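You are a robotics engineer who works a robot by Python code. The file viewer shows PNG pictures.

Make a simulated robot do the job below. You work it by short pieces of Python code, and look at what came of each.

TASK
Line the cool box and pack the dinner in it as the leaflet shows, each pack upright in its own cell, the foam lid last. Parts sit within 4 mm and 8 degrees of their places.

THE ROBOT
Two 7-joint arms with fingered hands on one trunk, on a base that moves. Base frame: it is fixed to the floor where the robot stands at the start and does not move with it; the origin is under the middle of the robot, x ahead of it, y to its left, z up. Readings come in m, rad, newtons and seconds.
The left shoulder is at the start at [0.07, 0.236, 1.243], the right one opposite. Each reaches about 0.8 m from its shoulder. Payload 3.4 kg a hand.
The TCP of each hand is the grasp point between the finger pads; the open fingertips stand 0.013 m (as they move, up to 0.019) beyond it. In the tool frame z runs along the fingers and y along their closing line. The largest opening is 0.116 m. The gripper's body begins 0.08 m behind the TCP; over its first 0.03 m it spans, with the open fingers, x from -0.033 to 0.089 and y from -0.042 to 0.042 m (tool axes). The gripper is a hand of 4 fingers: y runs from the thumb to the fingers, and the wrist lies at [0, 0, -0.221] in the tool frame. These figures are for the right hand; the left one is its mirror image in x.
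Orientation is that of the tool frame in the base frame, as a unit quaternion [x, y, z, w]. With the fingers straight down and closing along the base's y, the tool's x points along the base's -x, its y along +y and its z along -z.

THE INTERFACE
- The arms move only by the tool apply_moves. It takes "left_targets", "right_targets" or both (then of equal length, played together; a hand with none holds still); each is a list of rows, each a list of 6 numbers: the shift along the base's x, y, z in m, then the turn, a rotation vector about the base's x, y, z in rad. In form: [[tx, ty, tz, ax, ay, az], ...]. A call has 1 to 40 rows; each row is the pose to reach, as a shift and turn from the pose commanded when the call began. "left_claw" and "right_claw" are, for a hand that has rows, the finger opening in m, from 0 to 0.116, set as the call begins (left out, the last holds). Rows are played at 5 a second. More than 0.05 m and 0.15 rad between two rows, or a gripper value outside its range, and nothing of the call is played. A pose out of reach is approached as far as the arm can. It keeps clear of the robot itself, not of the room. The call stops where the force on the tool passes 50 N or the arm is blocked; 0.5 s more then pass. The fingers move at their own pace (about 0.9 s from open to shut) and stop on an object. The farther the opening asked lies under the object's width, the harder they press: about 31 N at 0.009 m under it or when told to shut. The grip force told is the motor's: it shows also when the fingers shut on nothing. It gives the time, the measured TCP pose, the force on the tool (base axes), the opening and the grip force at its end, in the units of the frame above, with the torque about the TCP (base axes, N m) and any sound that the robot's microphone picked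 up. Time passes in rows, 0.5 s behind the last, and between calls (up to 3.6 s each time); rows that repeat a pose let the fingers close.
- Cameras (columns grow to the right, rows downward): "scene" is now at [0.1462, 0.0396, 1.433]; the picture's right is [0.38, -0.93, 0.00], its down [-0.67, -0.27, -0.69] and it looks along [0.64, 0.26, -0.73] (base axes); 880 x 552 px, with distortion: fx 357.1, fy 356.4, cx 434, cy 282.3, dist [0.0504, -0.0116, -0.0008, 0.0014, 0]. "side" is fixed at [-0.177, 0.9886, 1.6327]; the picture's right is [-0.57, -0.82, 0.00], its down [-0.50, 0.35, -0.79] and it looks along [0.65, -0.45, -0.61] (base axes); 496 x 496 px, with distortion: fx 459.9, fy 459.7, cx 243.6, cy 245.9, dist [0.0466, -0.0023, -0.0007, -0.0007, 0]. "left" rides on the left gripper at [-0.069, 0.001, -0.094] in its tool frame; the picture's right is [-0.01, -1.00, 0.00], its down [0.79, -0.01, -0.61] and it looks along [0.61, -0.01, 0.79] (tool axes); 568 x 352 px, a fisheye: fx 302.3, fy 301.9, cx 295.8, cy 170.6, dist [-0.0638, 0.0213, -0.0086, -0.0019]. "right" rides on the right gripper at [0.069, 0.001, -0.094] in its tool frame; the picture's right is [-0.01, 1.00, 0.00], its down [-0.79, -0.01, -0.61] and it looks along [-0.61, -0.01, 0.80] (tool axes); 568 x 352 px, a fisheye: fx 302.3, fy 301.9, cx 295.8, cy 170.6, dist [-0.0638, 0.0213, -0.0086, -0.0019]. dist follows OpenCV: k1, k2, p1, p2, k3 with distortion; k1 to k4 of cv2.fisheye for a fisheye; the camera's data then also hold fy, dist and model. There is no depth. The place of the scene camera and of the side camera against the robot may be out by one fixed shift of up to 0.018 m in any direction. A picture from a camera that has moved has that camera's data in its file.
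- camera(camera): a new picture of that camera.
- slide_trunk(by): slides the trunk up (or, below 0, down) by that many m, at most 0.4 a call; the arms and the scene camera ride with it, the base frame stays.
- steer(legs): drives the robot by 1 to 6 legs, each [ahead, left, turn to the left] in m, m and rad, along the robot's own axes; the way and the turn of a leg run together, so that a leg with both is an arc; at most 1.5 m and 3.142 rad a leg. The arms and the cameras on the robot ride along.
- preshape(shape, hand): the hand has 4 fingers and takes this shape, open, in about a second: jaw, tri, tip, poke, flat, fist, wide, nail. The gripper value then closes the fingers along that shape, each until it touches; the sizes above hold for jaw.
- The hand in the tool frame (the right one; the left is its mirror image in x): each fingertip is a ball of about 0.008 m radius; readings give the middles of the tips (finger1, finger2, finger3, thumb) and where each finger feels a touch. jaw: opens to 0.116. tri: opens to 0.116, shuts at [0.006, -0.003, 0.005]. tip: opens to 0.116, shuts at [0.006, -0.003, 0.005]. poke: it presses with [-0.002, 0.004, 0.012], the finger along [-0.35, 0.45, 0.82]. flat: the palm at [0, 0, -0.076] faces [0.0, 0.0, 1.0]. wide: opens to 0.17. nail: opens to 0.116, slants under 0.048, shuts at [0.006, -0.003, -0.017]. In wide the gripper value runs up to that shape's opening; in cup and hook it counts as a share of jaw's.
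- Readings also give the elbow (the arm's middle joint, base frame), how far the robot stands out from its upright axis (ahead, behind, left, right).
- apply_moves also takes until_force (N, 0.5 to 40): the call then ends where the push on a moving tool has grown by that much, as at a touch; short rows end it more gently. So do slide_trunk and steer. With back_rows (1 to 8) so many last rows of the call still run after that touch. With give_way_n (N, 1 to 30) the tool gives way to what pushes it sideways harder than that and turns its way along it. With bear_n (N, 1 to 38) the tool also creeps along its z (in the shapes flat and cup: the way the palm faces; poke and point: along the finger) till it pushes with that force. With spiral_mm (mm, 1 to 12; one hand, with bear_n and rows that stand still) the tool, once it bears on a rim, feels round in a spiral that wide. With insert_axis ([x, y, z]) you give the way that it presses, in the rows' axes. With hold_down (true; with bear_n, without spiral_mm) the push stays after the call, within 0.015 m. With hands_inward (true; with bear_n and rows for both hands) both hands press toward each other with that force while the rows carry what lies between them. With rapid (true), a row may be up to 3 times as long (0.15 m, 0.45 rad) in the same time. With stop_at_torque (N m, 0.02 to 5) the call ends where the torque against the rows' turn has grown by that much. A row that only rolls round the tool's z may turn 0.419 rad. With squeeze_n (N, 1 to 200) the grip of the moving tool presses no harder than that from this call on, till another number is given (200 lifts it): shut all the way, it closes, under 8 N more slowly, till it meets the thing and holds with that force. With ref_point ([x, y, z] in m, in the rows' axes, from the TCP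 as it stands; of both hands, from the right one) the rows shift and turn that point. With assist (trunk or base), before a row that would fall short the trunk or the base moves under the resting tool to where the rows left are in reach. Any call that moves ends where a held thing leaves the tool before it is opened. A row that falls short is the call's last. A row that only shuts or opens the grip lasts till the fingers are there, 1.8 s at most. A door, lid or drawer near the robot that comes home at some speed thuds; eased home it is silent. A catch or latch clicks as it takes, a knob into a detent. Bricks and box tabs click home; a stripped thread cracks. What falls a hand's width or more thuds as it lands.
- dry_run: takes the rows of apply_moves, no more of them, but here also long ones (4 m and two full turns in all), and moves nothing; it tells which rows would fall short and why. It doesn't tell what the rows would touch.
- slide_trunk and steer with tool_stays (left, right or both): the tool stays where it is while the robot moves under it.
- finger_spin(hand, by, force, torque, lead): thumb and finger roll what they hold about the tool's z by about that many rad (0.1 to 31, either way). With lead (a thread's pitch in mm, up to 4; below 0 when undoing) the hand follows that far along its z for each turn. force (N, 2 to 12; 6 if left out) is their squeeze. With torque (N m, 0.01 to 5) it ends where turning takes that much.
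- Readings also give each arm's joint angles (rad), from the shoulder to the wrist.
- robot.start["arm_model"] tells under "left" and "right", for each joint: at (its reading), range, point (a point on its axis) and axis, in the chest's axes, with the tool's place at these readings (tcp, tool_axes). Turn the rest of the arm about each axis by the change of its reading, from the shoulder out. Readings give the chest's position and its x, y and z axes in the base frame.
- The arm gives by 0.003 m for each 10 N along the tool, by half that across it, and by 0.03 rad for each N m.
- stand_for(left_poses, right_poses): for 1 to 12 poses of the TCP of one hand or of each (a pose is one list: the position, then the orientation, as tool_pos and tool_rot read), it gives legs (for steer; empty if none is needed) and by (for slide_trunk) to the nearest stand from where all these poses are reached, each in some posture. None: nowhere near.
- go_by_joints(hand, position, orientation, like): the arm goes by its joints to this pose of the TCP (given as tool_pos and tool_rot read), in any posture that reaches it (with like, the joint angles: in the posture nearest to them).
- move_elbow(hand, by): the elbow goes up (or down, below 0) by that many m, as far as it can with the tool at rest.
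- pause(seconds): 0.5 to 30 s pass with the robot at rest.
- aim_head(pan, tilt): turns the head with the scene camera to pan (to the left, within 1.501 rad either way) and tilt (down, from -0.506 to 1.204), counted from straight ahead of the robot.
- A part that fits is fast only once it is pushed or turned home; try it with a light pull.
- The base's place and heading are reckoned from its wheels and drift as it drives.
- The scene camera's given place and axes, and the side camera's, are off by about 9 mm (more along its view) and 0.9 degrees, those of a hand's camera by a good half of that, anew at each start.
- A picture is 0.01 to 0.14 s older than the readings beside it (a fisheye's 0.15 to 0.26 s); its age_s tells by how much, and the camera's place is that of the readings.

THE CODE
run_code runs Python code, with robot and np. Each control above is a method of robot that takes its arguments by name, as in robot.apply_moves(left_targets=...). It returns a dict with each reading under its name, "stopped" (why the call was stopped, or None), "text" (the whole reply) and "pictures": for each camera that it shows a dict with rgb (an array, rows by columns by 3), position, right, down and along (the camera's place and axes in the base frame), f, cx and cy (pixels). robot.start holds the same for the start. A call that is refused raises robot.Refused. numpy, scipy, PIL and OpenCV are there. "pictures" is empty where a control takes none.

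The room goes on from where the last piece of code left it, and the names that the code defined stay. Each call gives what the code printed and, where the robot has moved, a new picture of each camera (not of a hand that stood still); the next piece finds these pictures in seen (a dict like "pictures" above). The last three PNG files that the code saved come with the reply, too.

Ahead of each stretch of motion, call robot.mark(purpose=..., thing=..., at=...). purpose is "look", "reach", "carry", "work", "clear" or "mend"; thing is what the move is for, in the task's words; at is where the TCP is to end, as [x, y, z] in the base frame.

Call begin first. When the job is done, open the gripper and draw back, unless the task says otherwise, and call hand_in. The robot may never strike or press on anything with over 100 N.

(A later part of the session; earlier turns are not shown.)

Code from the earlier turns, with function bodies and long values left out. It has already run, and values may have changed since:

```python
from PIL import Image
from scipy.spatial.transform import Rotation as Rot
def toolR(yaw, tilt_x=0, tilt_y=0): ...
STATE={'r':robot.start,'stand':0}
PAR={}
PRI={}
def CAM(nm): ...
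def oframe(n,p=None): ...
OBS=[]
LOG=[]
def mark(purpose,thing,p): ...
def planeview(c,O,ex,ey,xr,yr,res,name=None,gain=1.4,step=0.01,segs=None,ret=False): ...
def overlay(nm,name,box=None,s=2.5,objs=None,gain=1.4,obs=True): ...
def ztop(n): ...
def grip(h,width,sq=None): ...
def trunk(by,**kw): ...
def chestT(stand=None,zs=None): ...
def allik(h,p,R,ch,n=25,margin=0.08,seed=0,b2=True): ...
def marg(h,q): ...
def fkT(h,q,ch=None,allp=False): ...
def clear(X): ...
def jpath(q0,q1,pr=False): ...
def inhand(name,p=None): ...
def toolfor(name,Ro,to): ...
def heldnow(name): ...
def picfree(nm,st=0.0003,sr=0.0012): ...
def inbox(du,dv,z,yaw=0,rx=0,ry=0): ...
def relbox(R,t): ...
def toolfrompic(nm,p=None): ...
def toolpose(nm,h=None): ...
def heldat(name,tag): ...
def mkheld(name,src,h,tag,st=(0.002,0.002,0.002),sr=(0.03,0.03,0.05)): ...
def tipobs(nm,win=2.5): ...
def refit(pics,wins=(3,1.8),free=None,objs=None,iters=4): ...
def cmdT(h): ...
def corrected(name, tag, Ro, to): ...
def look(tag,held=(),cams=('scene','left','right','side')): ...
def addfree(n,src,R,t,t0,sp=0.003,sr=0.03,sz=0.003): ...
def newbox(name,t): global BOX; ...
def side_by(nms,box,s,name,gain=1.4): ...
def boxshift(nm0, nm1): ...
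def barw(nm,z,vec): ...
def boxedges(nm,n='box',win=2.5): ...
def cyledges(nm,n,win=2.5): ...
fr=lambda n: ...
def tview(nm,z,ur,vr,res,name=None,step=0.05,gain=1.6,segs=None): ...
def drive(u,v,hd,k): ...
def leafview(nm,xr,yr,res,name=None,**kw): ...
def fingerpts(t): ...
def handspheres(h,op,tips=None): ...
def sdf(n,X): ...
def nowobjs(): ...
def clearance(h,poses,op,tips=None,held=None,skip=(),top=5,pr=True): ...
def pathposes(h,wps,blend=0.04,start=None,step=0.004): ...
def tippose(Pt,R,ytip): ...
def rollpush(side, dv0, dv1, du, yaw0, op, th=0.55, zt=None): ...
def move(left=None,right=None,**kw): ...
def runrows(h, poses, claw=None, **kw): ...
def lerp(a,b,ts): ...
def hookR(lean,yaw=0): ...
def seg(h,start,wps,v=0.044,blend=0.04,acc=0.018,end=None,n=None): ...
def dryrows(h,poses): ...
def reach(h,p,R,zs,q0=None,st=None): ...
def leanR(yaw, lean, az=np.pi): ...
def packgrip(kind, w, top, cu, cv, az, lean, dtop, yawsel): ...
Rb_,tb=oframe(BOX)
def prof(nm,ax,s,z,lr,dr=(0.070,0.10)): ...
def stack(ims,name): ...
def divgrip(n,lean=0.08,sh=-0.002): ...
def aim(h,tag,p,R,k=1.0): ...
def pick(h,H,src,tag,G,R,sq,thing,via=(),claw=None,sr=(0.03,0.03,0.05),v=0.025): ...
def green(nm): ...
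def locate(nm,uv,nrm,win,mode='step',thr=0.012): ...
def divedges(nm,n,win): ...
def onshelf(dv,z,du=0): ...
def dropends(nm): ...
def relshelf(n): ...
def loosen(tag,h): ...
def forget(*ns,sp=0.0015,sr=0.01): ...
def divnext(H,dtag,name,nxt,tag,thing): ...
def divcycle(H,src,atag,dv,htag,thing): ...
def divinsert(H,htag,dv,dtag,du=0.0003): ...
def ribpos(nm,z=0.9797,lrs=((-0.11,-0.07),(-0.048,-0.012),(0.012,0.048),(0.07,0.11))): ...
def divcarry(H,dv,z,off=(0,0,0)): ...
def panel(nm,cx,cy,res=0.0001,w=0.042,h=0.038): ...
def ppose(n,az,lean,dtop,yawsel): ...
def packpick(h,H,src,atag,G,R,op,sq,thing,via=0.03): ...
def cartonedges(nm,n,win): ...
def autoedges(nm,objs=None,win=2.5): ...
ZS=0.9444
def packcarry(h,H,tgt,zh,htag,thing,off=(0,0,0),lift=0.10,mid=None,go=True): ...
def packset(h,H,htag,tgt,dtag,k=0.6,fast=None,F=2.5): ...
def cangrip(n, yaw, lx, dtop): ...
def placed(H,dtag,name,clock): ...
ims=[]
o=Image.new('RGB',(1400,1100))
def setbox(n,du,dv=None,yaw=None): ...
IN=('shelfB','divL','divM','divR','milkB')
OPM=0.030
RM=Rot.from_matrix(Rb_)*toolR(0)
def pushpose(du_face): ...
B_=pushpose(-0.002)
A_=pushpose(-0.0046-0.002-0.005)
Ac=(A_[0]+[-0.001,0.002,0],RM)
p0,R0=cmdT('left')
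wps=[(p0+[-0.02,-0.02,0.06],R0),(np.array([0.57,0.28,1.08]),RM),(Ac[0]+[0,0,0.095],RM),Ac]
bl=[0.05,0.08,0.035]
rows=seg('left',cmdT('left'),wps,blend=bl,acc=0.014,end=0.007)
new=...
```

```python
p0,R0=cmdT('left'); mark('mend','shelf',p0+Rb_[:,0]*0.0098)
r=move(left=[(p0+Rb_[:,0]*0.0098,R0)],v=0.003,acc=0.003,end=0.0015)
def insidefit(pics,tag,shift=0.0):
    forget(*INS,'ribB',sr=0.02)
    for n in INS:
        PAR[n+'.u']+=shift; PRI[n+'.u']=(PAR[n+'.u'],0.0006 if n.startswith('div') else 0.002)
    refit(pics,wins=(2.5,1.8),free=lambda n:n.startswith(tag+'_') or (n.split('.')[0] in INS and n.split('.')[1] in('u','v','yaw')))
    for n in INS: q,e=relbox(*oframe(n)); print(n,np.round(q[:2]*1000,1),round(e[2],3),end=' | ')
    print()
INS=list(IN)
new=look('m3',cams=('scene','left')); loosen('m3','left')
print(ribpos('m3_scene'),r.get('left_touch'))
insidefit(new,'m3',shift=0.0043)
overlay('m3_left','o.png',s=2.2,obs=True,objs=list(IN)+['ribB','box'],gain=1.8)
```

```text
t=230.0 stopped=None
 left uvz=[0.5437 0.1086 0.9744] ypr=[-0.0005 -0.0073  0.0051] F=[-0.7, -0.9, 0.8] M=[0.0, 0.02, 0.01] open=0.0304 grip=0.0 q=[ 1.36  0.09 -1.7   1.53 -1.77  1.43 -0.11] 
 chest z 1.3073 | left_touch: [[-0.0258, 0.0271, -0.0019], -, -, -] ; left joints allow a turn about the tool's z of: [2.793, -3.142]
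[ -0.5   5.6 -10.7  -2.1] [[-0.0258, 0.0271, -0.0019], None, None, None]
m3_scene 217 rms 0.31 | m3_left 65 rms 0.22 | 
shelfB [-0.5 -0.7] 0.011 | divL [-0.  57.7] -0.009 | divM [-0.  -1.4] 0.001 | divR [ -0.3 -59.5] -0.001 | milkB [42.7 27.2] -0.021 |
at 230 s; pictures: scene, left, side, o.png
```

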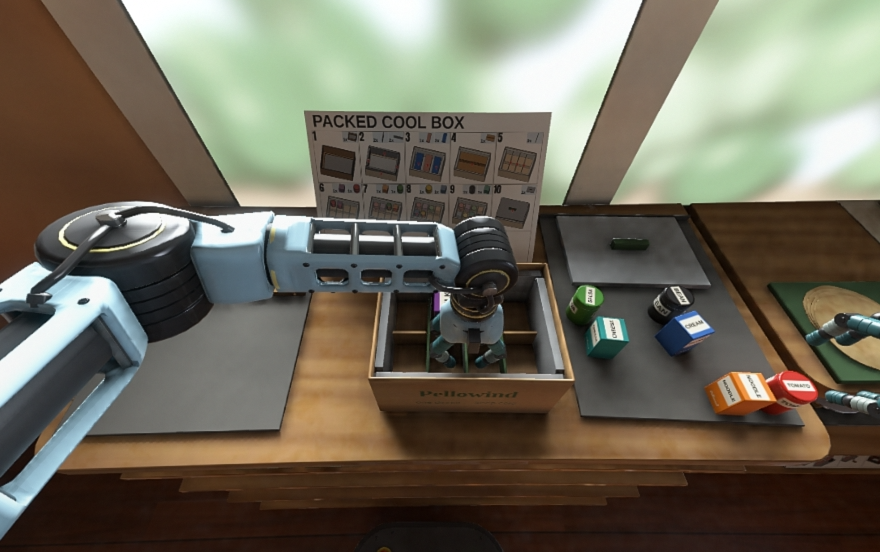

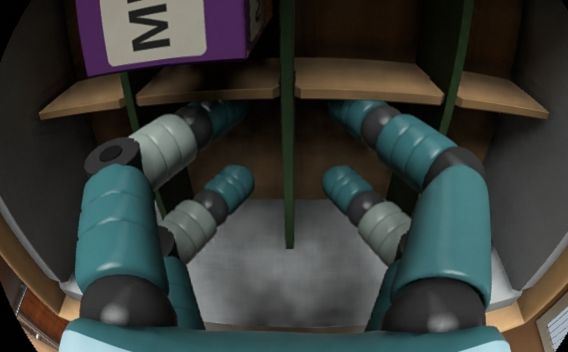

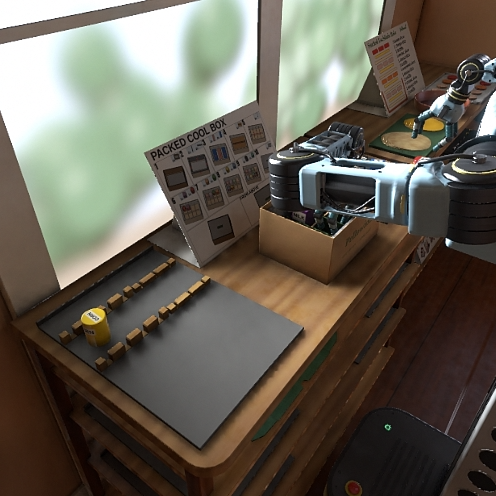

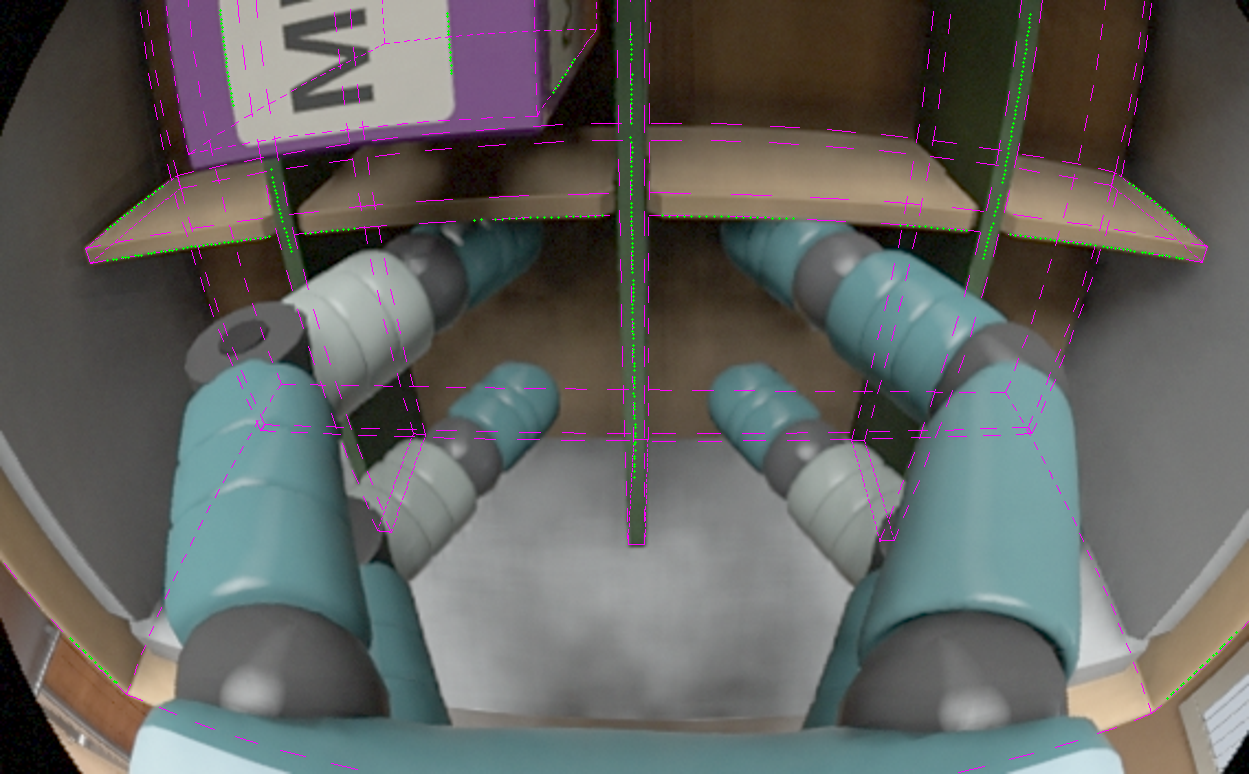

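```python
p0,R0=cmdT('left'); E=(p0+Rb_[:,0]*0.0011+Rb_[:,1]*0.0009,Rot.from_euler('z',-0.008)*R0)
Gc,Rc=cangrip('corn',0.46,0.32,0.016)
wps=[(E[0]+[-0.005,0,0.004],E[1]),(E[0]+[-0.005,0,0.11],E[1]),(np.array([0.64,0.45,1.09]),leanR(0.25,0.15,np.pi+0.25)),(Gc+[0,0,0.11],Rc),(Gc+[0,0,0.055],Rc)]; bl=[0.003,0.035,0.08,0.04]
c=clearance('left',pathposes('left',wps,blend=bl,start=E)[2:],OPM)
rows=[E,E,E,wps[0]]+seg('left',wps[0],wps[1:],blend=bl[1:],acc=0.012)
if dryrows('left',rows):
    mark('mend','shelf',wps[-1][0])
    r=runrows('left',rows)
    new=look('a15',cams=('scene','left','right','side')); loosen('a15','left'); loosen('a15','right')
    insidefit(new,'a15',shift=0.0)
    print(ribpos('a15_scene'))
    overlay('a15_scene','o2.png',box=(355,240,595,400),s=5.5,obs=True,objs=list(IN)+['ribB','box'],gain=1.8)
```

```text
clear mm: ribB 3.7 divM 9.0 divL 15.1 linF 19.3 divR 20.7
25 rows: every row is in reach
t=236.2 stopped=None
 left uvz=[0.7555 0.6724 1.0129] ypr=[0.4595 0.2762 0.1373] F=[-0.1, 0.2, 0.2] M=[-0.02, 0.02, 0.01] open=0.0305 grip=0.0 q=[ 1.35  0.94 -1.47  0.94 -1.78  1.15 -1.08] 
 chest z 1.3067 | left joints allow a turn about the tool's z of: [1.92, -4.014]
a15_scene 274 rms 0.30 | a15_left 15 rms 0.55 | a15_right 139 rms 0.52 | a15_side 74 rms 0.54 | 
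shelfB [ 0.4 -0.4] 0.007 | divL [-0.  57.6] -0.018 | divM [ 0.  -0.5] -0.003 | divR [ -0.3 -57.9] -0.003 | milkB [42.  27.7] -0.016 | 
[1.1 0.6 0.1 0.1]
at 236 s; pictures: scene, left, side, o2.png
```

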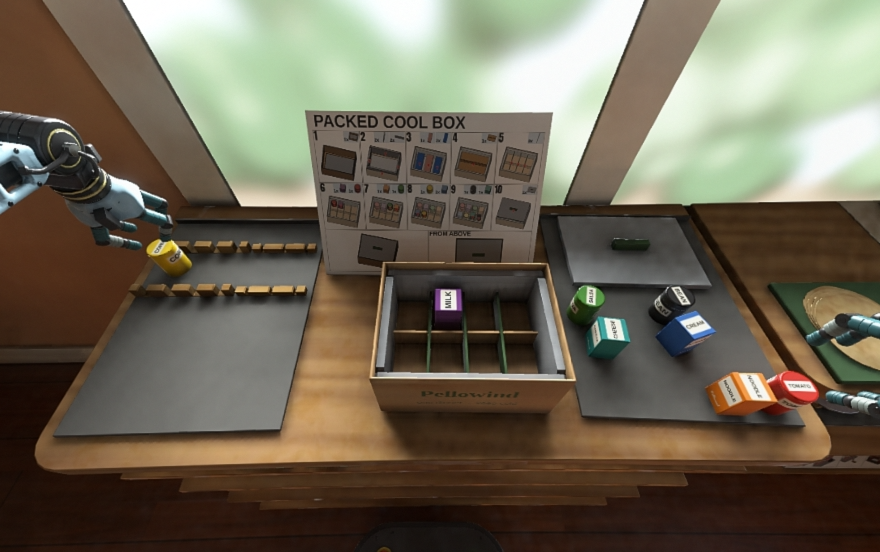

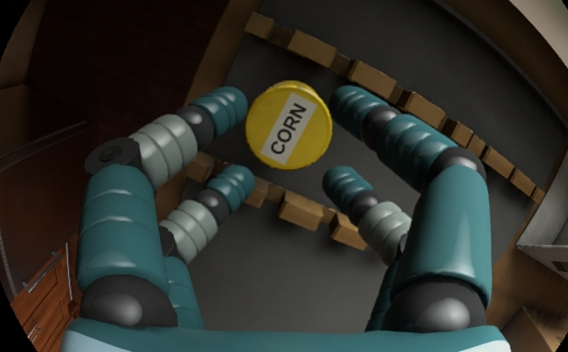

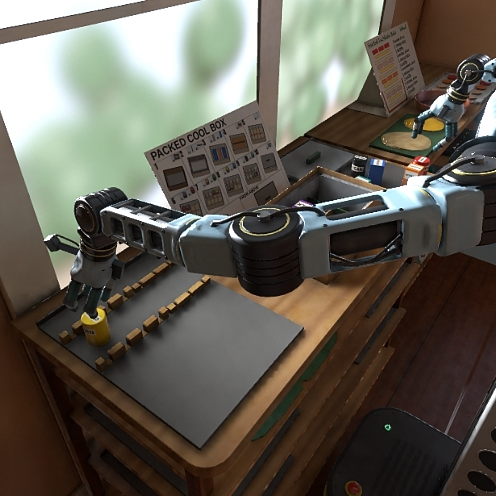

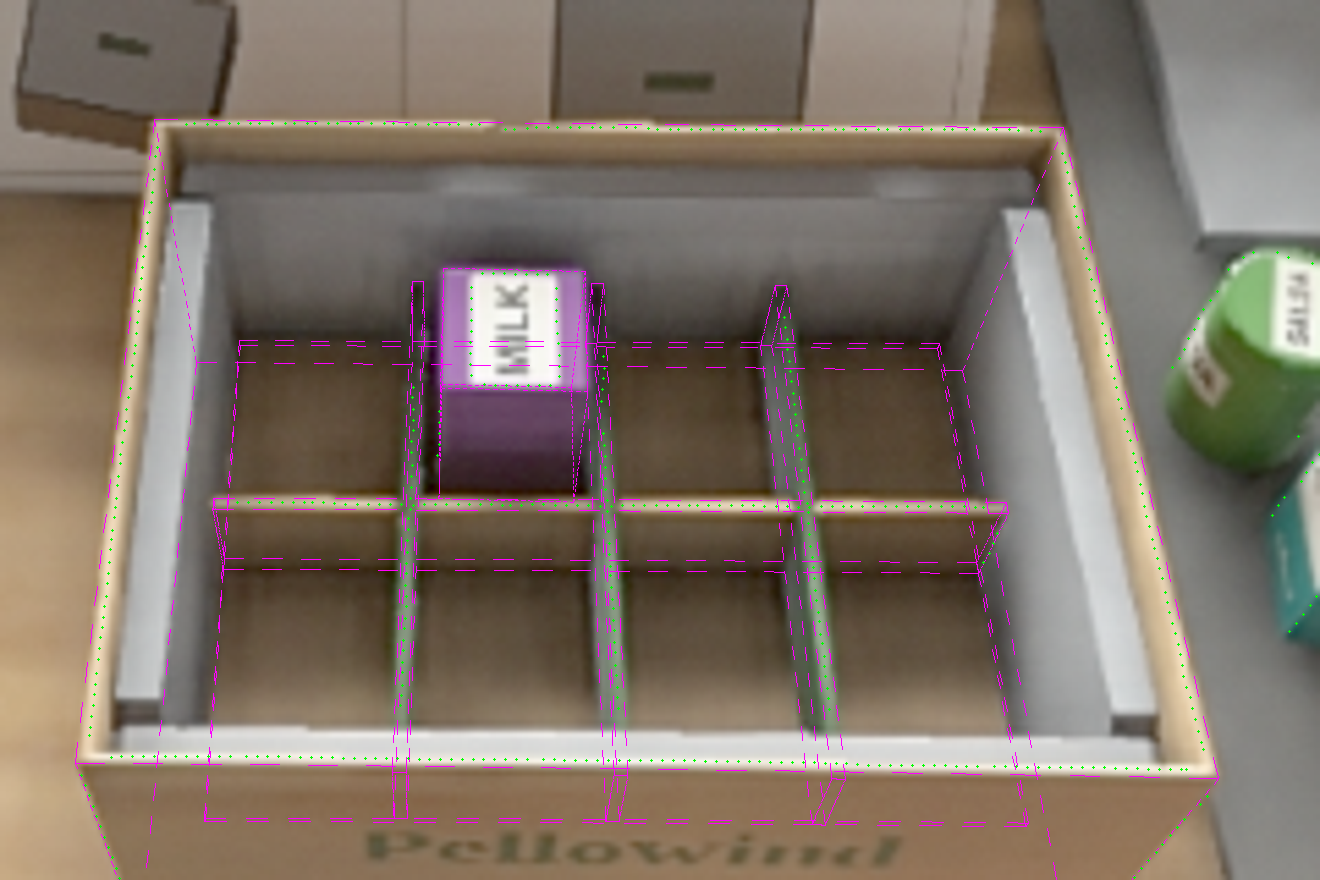

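```python
Gt,Rt,opt=ppose('tomato',np.pi,0.29,0.007,-1)
print(opt)
r=packpick('right','H13','tomato','a15',Gt,Rt,0.048,12,'tomato can',via=0.035)
```

```text
0.031099843306005036
  clear mm: tomato 5.3 noodle 18.0 tray 30.9 cream 68.2 bean 116.3
t=238.6 stopped=None
 right uvz=[ 0.4998 -0.3644  0.9618] ypr=[ 1.5705  0.2886 -0.0008] F=[-0.7, 0.2, -0.1] M=[0.0, -0.01, -0.02] open=0.0482 grip=0.1 q=[ 1.53  1.92 -1.95  1.88 -1.7   0.88  0.  ] 
 chest z 1.3032 | right joints allow a turn about the tool's z of: [2.967, -2.967]
gH13_right 97 rms 0.62 | 
tcp in object [-0.0013  0.001   0.0529]
t=240.0 stopped=None
 right uvz=[ 0.4989 -0.3637  0.9611] ypr=[ 1.5718  0.2884 -0.0007] F=[-0.7, -0.3, 0.4] M=[-0.02, 0.03, 0.01] open=0.0311 grip=7.4 q=[ 1.53  1.92 -1.95  1.88 -1.7   0.88  0.  ] 
 chest z 1.3032 | left_mean force: [0.17, 0.03, -0.02] ; right_mean force: [0.07, 0.05, 0.04] ; right_touch: [[0.0151, 0.0187, 0.006], [-0.0151, 0.0162, 0.0062], [-0.0143, -0.0168, 0.0031], [0.0163, -0.0176, 0.0031]] ; right joints allow a turn about the tool's z of: [2.967, -2.967]
 tips [[0.019, 0.0225, 0.0034], [-0.0192, 0.0213, 0.0038], [-0.0189, -0.0217, 0.0042], [0.0196, -0.0231, 0.0036]]
qH13_right 96 rms 0.64 | qH13_scene 261 rms 0.31 | 
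[('H13.dx', np.float64(0.0002)), ('H13.ax', np.float64(-0.0102)), ('H13.dy', np.float64(-0.0006)), ('H13.ay', np.float64(0.0169)), ('H13.dz', np.float64(0.0011)), ('H13.az', np.float64(-0.0004))]
at 240 s; pictures: scene, right, side, o.png
```

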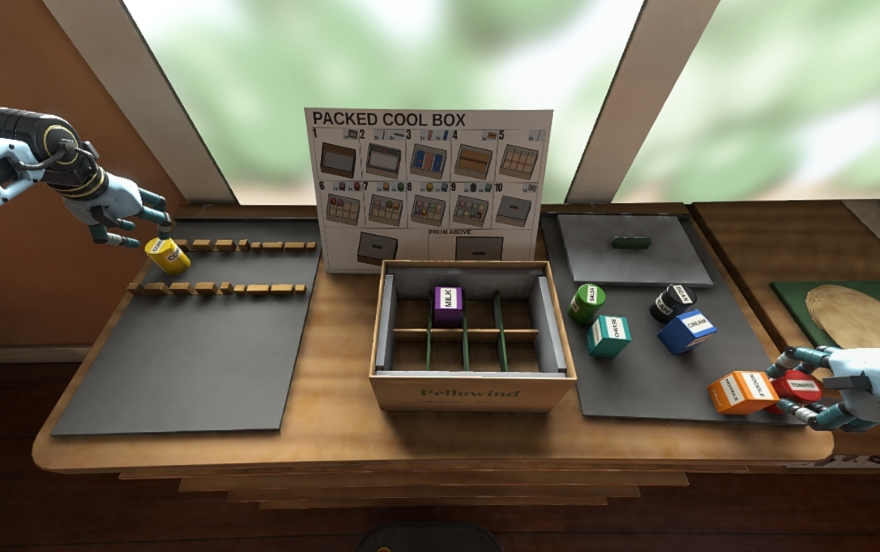

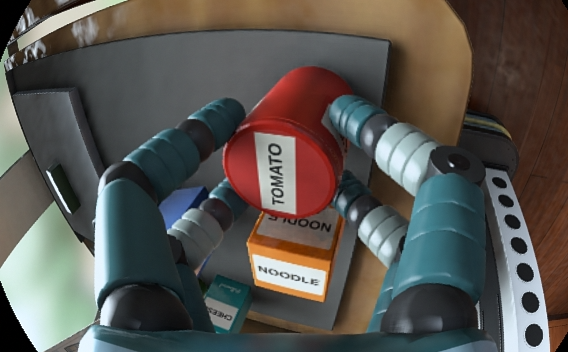

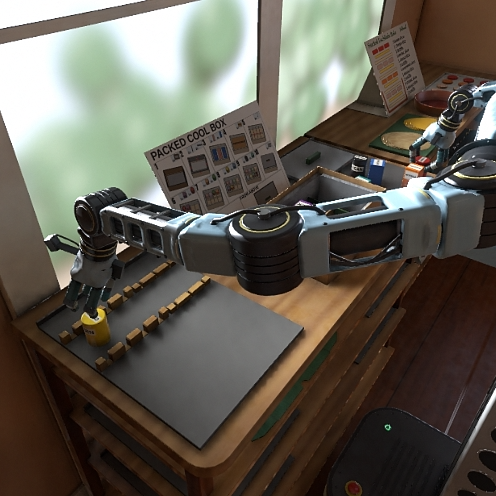

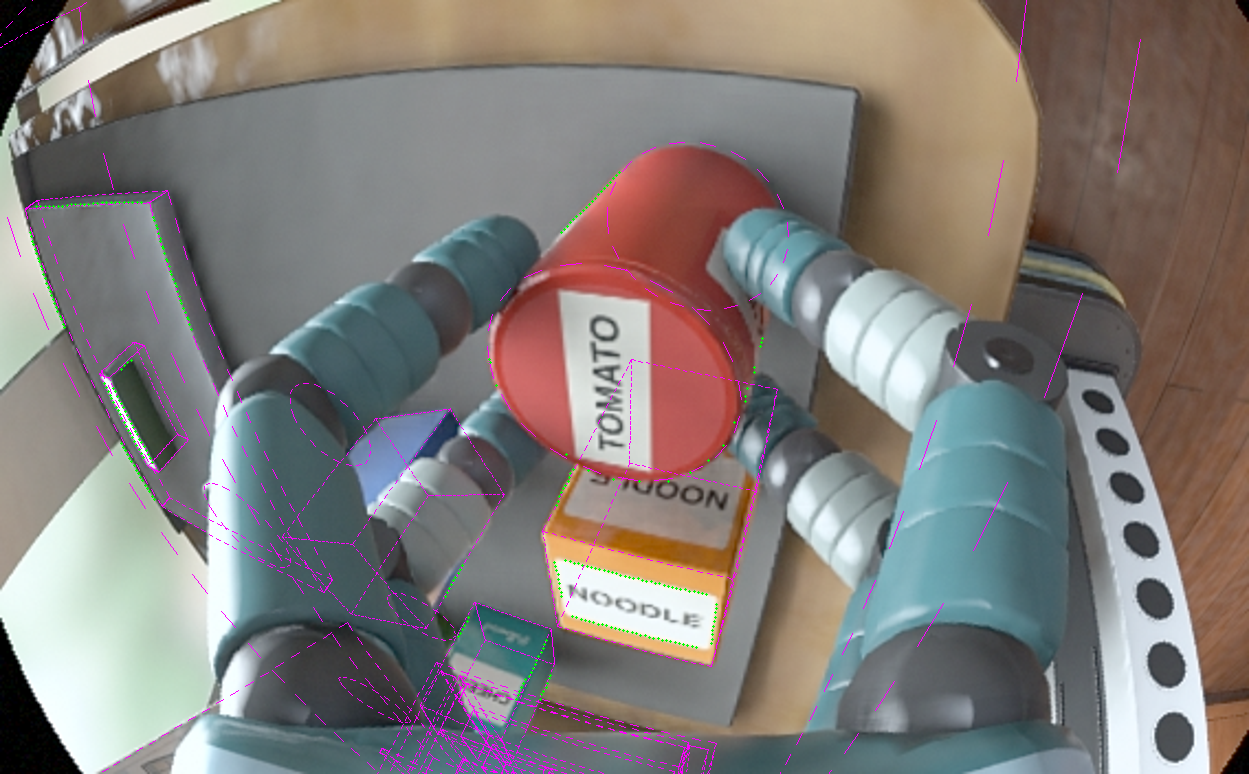

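```python
for a in 'xy': PAR['H13.a'+a]*=0.3
Dp=toolfor('H13',*inbox(0.0405,0.087,ZS)); clearance('right',[Dp],0.029,held='H13',top=7); clearance('right',[Dp],0.037)
packcarry('right','H13',inbox(0.040,0.0865,ZS),0.968,'h16','tomato can',off=(0,-0.001,0))
```

```text
clear mm: linL -0.3 *shelfB -0.0 divL 4.0 linB 4.6 *divL 5.4 *iceL 6.1 ribB 6.3
  clear mm: linL -0.3 linB 2.3 divL 3.4 ribB 3.5 box 11.4
  clear mm: *tray 2.3 linL 2.7 *divL 3.9 *linL 9.8 milkB 11.5 linB 11.7 *milkB 14.0 box 14.7
22 rows: every row is in reach
t=245.9 stopped=None
 right uvz=[0.6138 0.1959 1.0203] ypr=[1.5715 0.2975 0.0037] F=[0.1, -0.2, -0.2] M=[0.03, -0.01, 0.02] open=0.0308 grip=12.5 q=[ 1.48  0.24 -1.7   1.7  -1.99  1.41  1.53] 
 chest z 1.3041 | right_touch: [[0.0164, 0.0183, 0.0046], [-0.0149, 0.0156, 0.0052], [-0.0152, -0.0173, 0.0026], [0.0161, -0.019, 0.0028]] ; right joints allow a turn about the tool's z of: [1.92, -4.538]
h16_scene 150 rms 0.25 | h16_right 73 rms 0.37 | h16_side 46 rms 0.61 | 
[('H13.dx', np.float64(-0.0005)), ('H13.ax', np.float64(0.0175)), ('H13.dy', np.float64(-0.0018)), ('H13.ay', np.float64(-0.0533)), ('H13.dz', np.float64(0.0024)), ('H13.az', np.float64(-0.0015))]
(array([0.0426, 0.0853, 0.9692]), array([ 0.0149, -0.0651, -0.0003])) [ 0.0001 -0.0003  0.0003]
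at 246 s; pictures: scene, right, side, o.png, o2.png
```

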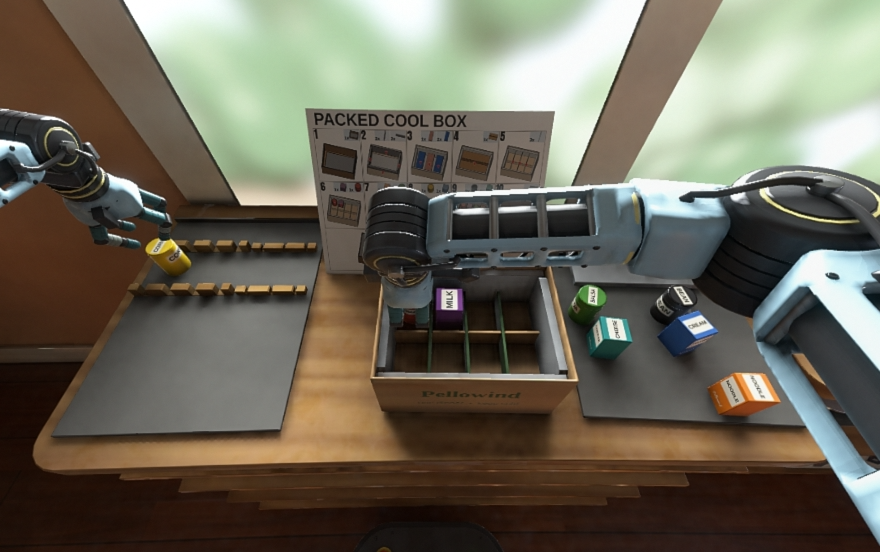

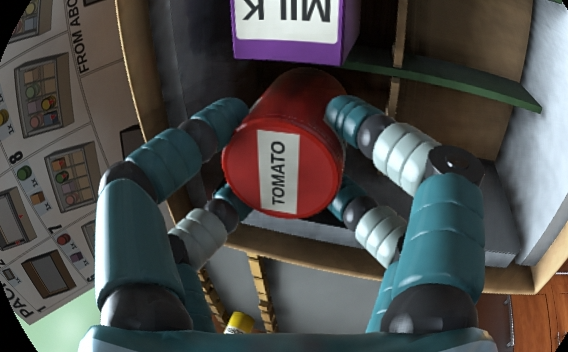

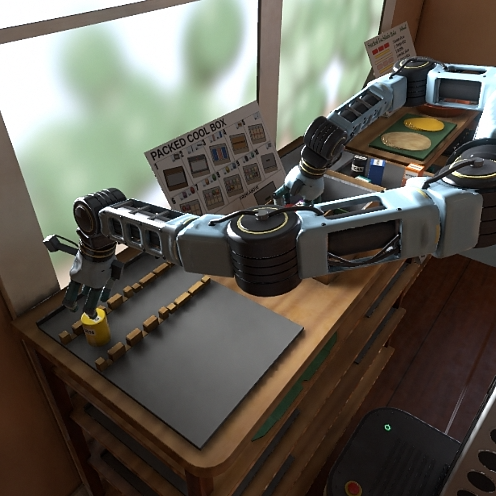

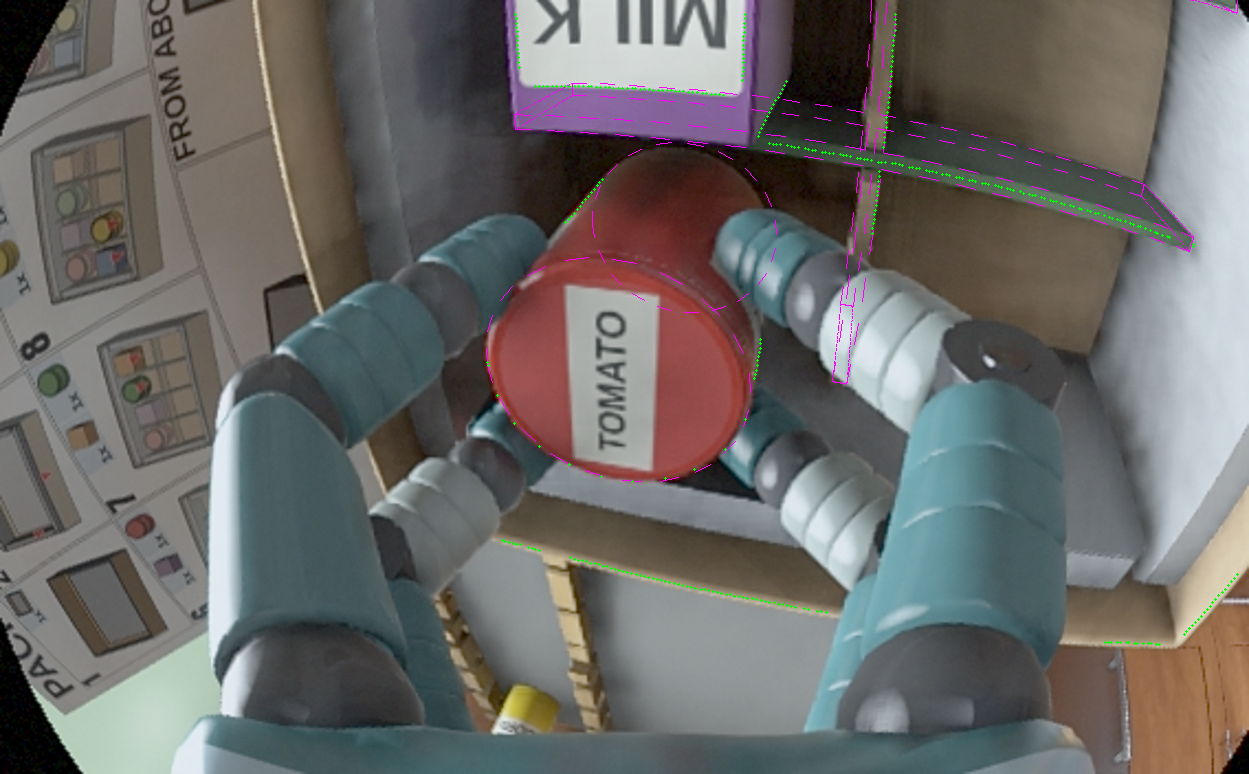

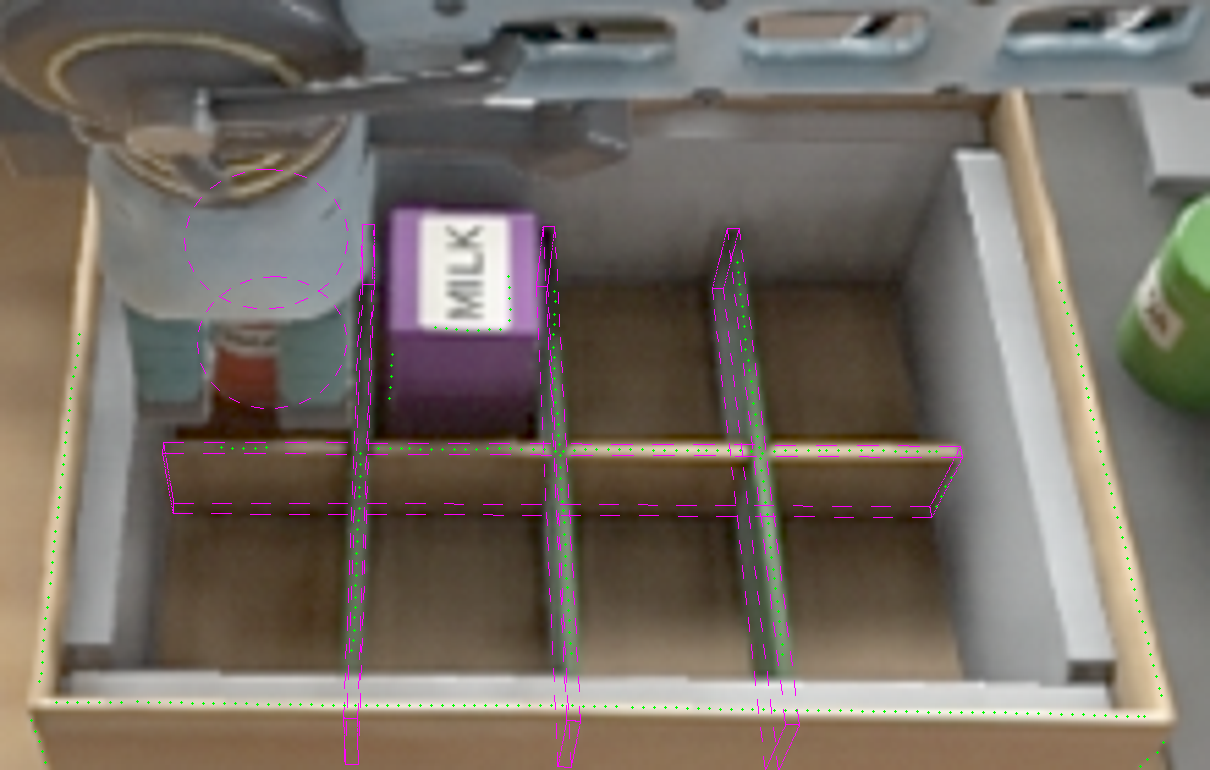

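```python
def trial(h,H,htag,du,dv,rx,ry,ops,yaw=None):
    R0,t0=oframe(H+'@'+htag); yw=relbox(R0,t0)[1][2] if yaw is None else yaw
    R,t=inbox(du,dv,ZS,yw,rx,ry); A=toolfor(H,R,t)
    print(du,dv,rx,ry,np.round(relbox(A[1].as_matrix(),A[0])[0],4))
    for i,o in enumerate(ops): clearance(h,[A],o,held=H if i==0 else None,top=6)
    return corrected(H,htag,R,t)
D=trial('right','H13','h16',0.0405,0.0862,0.02,-0.03,(0.029,0.037))
D=trial('right','H13','h16',0.0405,0.0862,0.035,-0.03,(0.029,0.037))
```

```text
0.0405 0.0862 0.02 -0.03 [0.0382 0.088  0.9949]
  clear mm: *shelfB -0.8 linL 0.3 divL 3.1 linB 3.9 *divL 4.0 *iceL 5.3
  clear mm: linL 0.3 linB 1.8 ribB 2.4 divL 2.6 box 10.0 milkB 12.3
0.0405 0.0862 0.035 -0.03 [0.0382 0.0872 0.9949]
  clear mm: *shelfB -1.1 linL 1.4 divL 2.4 *divL 3.5 linB 3.9 *iceL 5.0
  clear mm: linL 1.4 linB 1.8 divL 1.9 ribB 2.3 box 9.9 milkB 11.3
at 246 s; pictures: none, as the robot has not moved
```

```python
def setdown(h,H,D,zh,dtag,F=2.0):
    w=[(D[0]+[0,0,zh-ZS-0.004],D[1]),(D[0]-[0,0,0.004],D[1])]
    r=move(**{h:w},v=0.005,acc=0.004,blend=0.001,until_force=F)
    new=look(dtag,held=[H],cams=('scene',h)); loosen(dtag,h)
    OBS[:]=[o for o in OBS if not o.get('obj','').startswith(H+'@')]
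    for a in 'xyz': PRI[f'{H}.d{a}']=(PAR[f'{H}.d{a}'],0.001); PRI[f'{H}.a{a}']=(PAR[f'{H}.a{a}'],0.03)
    refit(new,wins=(3,1.8),free=lambda n:n.startswith(dtag+'_') or n.startswith(H+'.'))
    print(relbox(*oframe(H+'@'+dtag)),'cmd z - planned',round(cmdT(h)[0][2]-D[0][2],4),ribpos(dtag+'_scene'))
    overlay(dtag+'_'+h,'o.png',s=2.2,obs=True,objs=[H+'@'+dtag,'ribB','divL','divM','divR'],gain=1.8)
D=trial('right','H13','h16',0.0405,0.0864,0.03,-0.03,())
setdown('right','H13',D,0.969,'d14')
```

```text
0.0405 0.0864 0.03 -0.03 [0.0382 0.0877 0.9949]
t=248.1 stopped=stopped in row 9 (right hand): the force on the tool changed by as much as was asked; the commanded pose now lies on the row's line, as far along as the tool got
 right uvz=[0.6137 0.1974 0.9979] ypr=[1.5661 0.2646 0.0153] F=[-0.3, 0.9, 0.1] M=[-0.05, 0.07, -0.03] open=0.0308 grip=12.2 q=[ 1.44  0.24 -1.71  1.66 -1.99  1.37  1.51] 
 chest z 1.3040 | right_touch: [[0.0163, 0.0169, 0.0053], [-0.0155, 0.0154, 0.0049], [-0.0155, -0.0175, 0.0029], [0.0162, -0.0184, 0.0035]] ; right joints allow a turn about the tool's z of: [1.92, -4.538] ; stopped in row 9 (right hand): the force on the tool changed by as much as was asked; the commanded pose now lies on the row's line, as far along as the tool got
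d14_scene 135 rms 0.24 | d14_right 76 rms 0.46 | 
(array([0.042 , 0.0871, 0.9477]), array([ 0.0358, -0.0431,  0.0003])) cmd z - planned 0.0028 [ 1.3  0.7  0.1 -5.1]
at 248 s; pictures: scene, right, side, o.png
```

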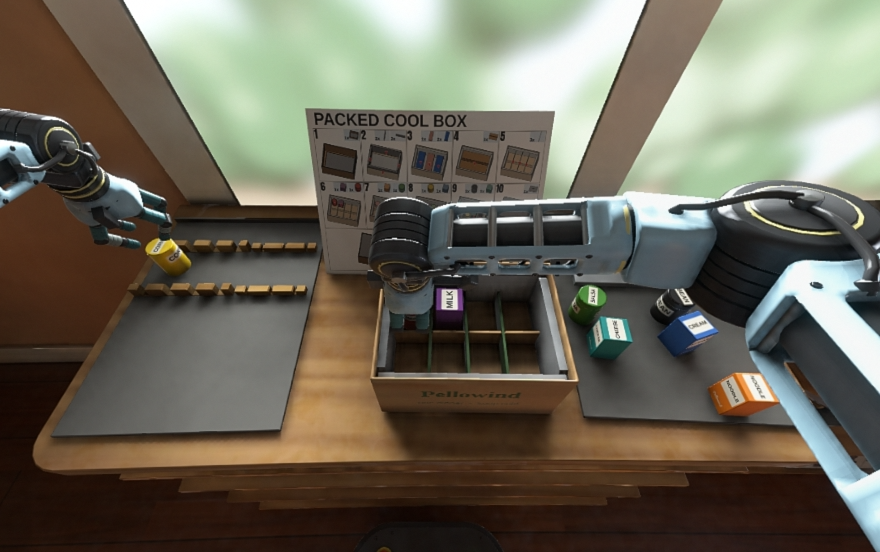

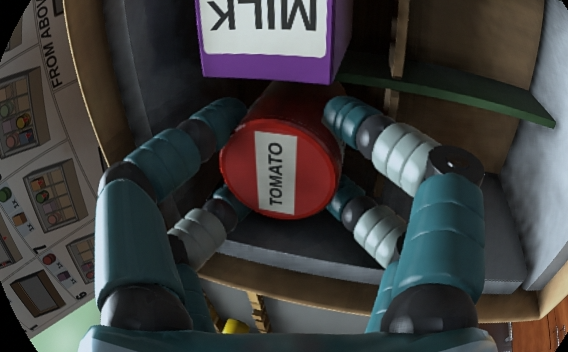

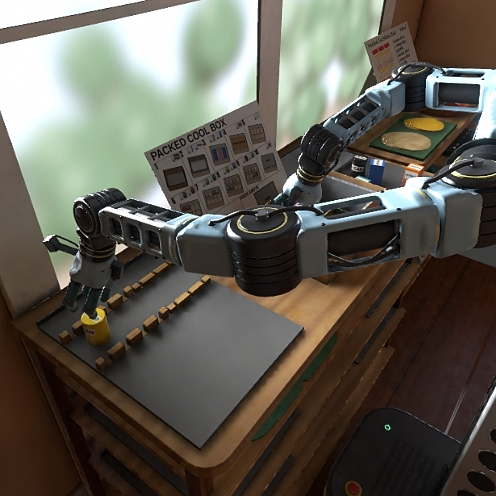

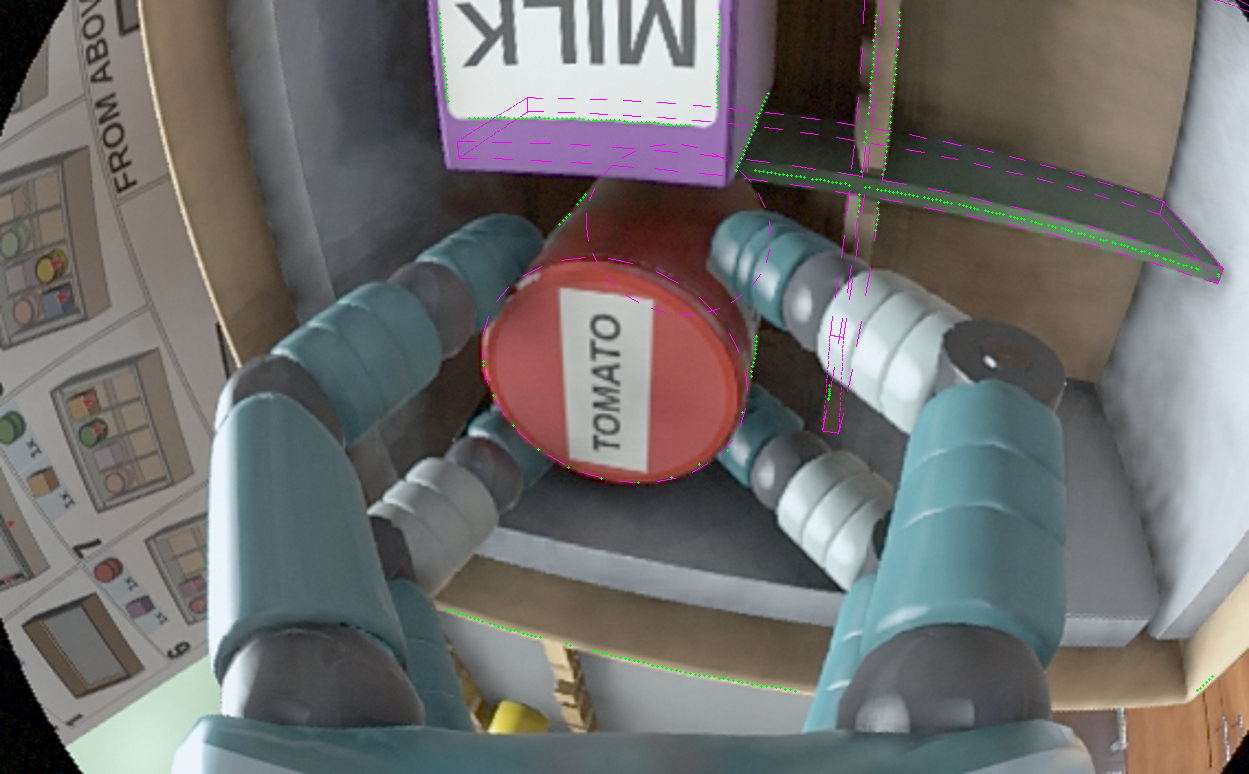

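```python
R_,t_=oframe('H13@d14')
placed('H13','d14','tomatoB',STATE['r']['clock']+0.05)
def cangen(c,top,yaw,skew,lx,dtop,r=0.023):
    # yaw: hand yaw (0: closing along v); skew: wrist leans toward the hand's +v side; lx: toward its -u side. dtop: depth of the highest tip
    R=Rot.from_euler('z',yaw)*Rot.from_rotvec([-skew,0,0])*Rot.from_rotvec([0,-lx,0])*toolR(0)
    y=np.sqrt((r+0.0065)**2-(0.019*np.cos(lx))**2)/np.cos(skew); hi=y*abs(np.sin(skew))+0.019*abs(np.sin(lx))
    return np.array([c[0],c[1],top-dtop-hi])-R.apply([0,0,0.005]),R,2*y-0.016
res=[]
for yaw in np.arange(-1.57,1.58,0.196):
    for skew in(-0.2,-0.1,0,0.1,0.2):
        p,R,op=cangen(inbox(0.0417,-0.029,0)[1],ZS+0.062,yaw,skew,0,0.008)
        c=clearance('right',[(p,R)],op+0.010,pr=False); k=min(c,key=c.get); res.append((round(c[k]*1000,1),k,round(yaw,2),skew))
for s in(0,0.1,0.2): print(sorted([a for a in res if abs(a[3])==s],reverse=True)[:5])
```

```text
[(np.float64(-7.3), 'milkB', np.float64(-0.0), 0), (np.float64(-8.4), 'linB', np.float64(1.57), 0), (np.float64(-8.4), 'linB', np.float64(-1.57), 0), (np.float64(-8.9), 'milkB', np.float64(0.19), 0), (np.float64(-8.9), 'milkB', np.float64(-0.2), 0)]
[(np.float64(-5.6), 'linB', np.float64(1.57), 0.1), (np.float64(-5.6), 'linB', np.float64(-1.57), -0.1), (np.float64(-5.9), 'milkB', np.float64(-0.0), -0.1), (np.float64(-7.8), 'linB', np.float64(-1.37), -0.1), (np.float64(-7.9), 'milkB', np.float64(0.19), -0.1)]
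[(np.float64(-2.7), 'linB', np.float64(1.57), 0.2), (np.float64(-2.7), 'linB', np.float64(-1.57), -0.2), (np.float64(-4.3), 'milkB', np.float64(-0.0), -0.2), (np.float64(-5.6), 'linB', np.float64(-1.37), -0.2), (np.float64(-5.7), 'linB', np.float64(1.37), 0.2)]
at 248 s; pictures: none, as the robot has not moved
```

```python
for lean in(0.22,0.26,0.30,0.34):
    for dtop in(0.004,0.006):
        for du in(0.0400,):
            c0=inbox(du,-0.0865,0)[1]; p,R,op=packgrip('box',0.042,ZS+0.065+0.001,c0[0],c0[1],np.pi,lean,dtop,-1)
            print(lean,dtop,round(op,4),end=''); clearance('right',[(p,R)],op+0.006,top=4)
for ph in(-0.3,0,0.3,0.6,0.9):
    p,R,op=cangen(oframe('salsa')[1],ztop('salsa'),ph,0.32,0,0.006); print(ph,end=''); clearance('right',[(p+[0,0,z],R) for z in np.arange(0,0.06,0.004)],0.046,top=4)
```

```text
0.22 0.004 0.0404  clear mm: linB -0.4 linR 3.1 ribB 7.2 box 8.4
0.22 0.006 0.0404  clear mm: linB -1.0 linR 3.0 ribB 5.5 divR 6.8
0.26 0.004 0.0409  clear mm: linB 0.4 linR 3.0 ribB 5.1 divR 6.4
0.26 0.006 0.0409  clear mm: linB -0.1 linR 2.5 ribB 3.4 divR 4.8
0.3 0.004 0.0416  clear mm: linB 1.1 linR 2.2 ribB 3.0 divR 4.4
0.3 0.006 0.0416  clear mm: linB 0.8 ribB 1.5 linR 2.1 divR 3.0
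0.34 0.004 0.0423  clear mm: ribB 1.1 linB 1.9 linR 2.1 divR 2.6
0.34 0.006 0.0423  clear mm: ribB -0.4 divR 1.4 linB 1.5 linR 2.0
-0.3  clear mm: salsa 4.2 cheese 9.7 box 10.1 linR 15.2
0  clear mm: salsa 4.2 box 12.9 linR 18.0 cheese 18.5
0.3  clear mm: salsa 4.2 box 10.1 linR 15.2 linB 15.8
0.6  clear mm: salsa 4.2 cheese 10.1 box 12.9 linR 18.0
0.9  clear mm: cheese 0.1 salsa 4.2 box 21.1 linR 26.3
at 248 s; pictures: none, as the robot has not moved
```

```python
def release(h,op,wps,bl,thing,skip=()):
    st=cmdT(h); c=clearance(h,pathposes(h,wps,blend=bl),op,skip=skip,top=6)
    rows=[st]+seg(h,st,wps,blend=bl,acc=0.009,end=0.012)
    mark('clear',thing,wps[0][0])
    return runrows(h,rows,claw=op)
def after(tag,h,name,nxt):
    new=look(tag,cams=('scene',h,'side')); loosen(tag,h)
    if name not in INS: INS.append(name)
    refit(new,free=lambda n:n.startswith(tag+'_') or n.split('.')[0] in nxt)
    insidefit([tag+'_scene'],tag); print('rib',ribpos(tag+'_scene'))
    for n in nxt: print(n,np.round(oframe(n)[1],4),round(PAR[n+'.yaw'],3))
    print(cmdT(h)[0]-toolfrompic(tag+'_'+h)[0])
    overlay(tag+'_'+h,'o.png',s=2.0,obs=True,gain=1.6); overlay(tag+'_scene','o2.png',box=(355,240,595,400),s=5.5,obs=True,objs=INS+['ribB','box'],gain=1.8)
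Gn,Rn,opn=ppose('noodle',np.pi+PAR['noodle.yaw'],0.32,0.0045,-1)
p0,R0=cmdT('right')
wps=[(p0+[0,-0.001,0.095],R0),(np.array([0.55,-0.08,1.10]),Rn),(Gn+[0,0,0.12],Rn),(Gn+[0,0,0.055],Rn)]; bl=[0.035,0.08,0.04]
r=release('right',0.040,wps,bl,'tomato can')
after('a16','right','tomatoB',('noodle',))
```

```text
clear mm: tomatoB 0.1 linL 1.2 linB 1.4 divL 3.5 ribB 3.5 box 10.4
t=254.6 stopped=None
 right uvz=[ 0.4953 -0.3009  1.019 ] ypr=[ 1.5223  0.3144 -0.0182] F=[0.7, 0.0, -0.4] M=[-0.02, 0.0, 0.0] open=0.0406 grip=0.0 q=[ 1.48  2.01 -1.76  2.2  -1.8   1.02  0.29] 
 chest z 1.3037 | right joints allow a turn about the tool's z of: [2.793, -3.316]
a16_scene 269 rms 0.33 | a16_right 125 rms 0.60 | a16_side 65 rms 0.53 | 
a16_scene 269 rms 0.31 | 
shelfB [ 0.5 -0.4] 0.005 | divL [-0.  57.5] -0.023 | divM [ 0.  -0.3] 0.002 | divR [ -0.3 -57.8] -0.003 | milkB [41.8 27.7] -0.017 | tomatoB [42.9 86.4] 0.0 | 
rib [1.2 0.7 0.1 0.1]
noodle [ 0.498  -0.3009  0.9076] -0.041
[ 0.0016  0.0003 -0.0006]
at 255 s; pictures: scene, right, side, o.png, o2.png
```

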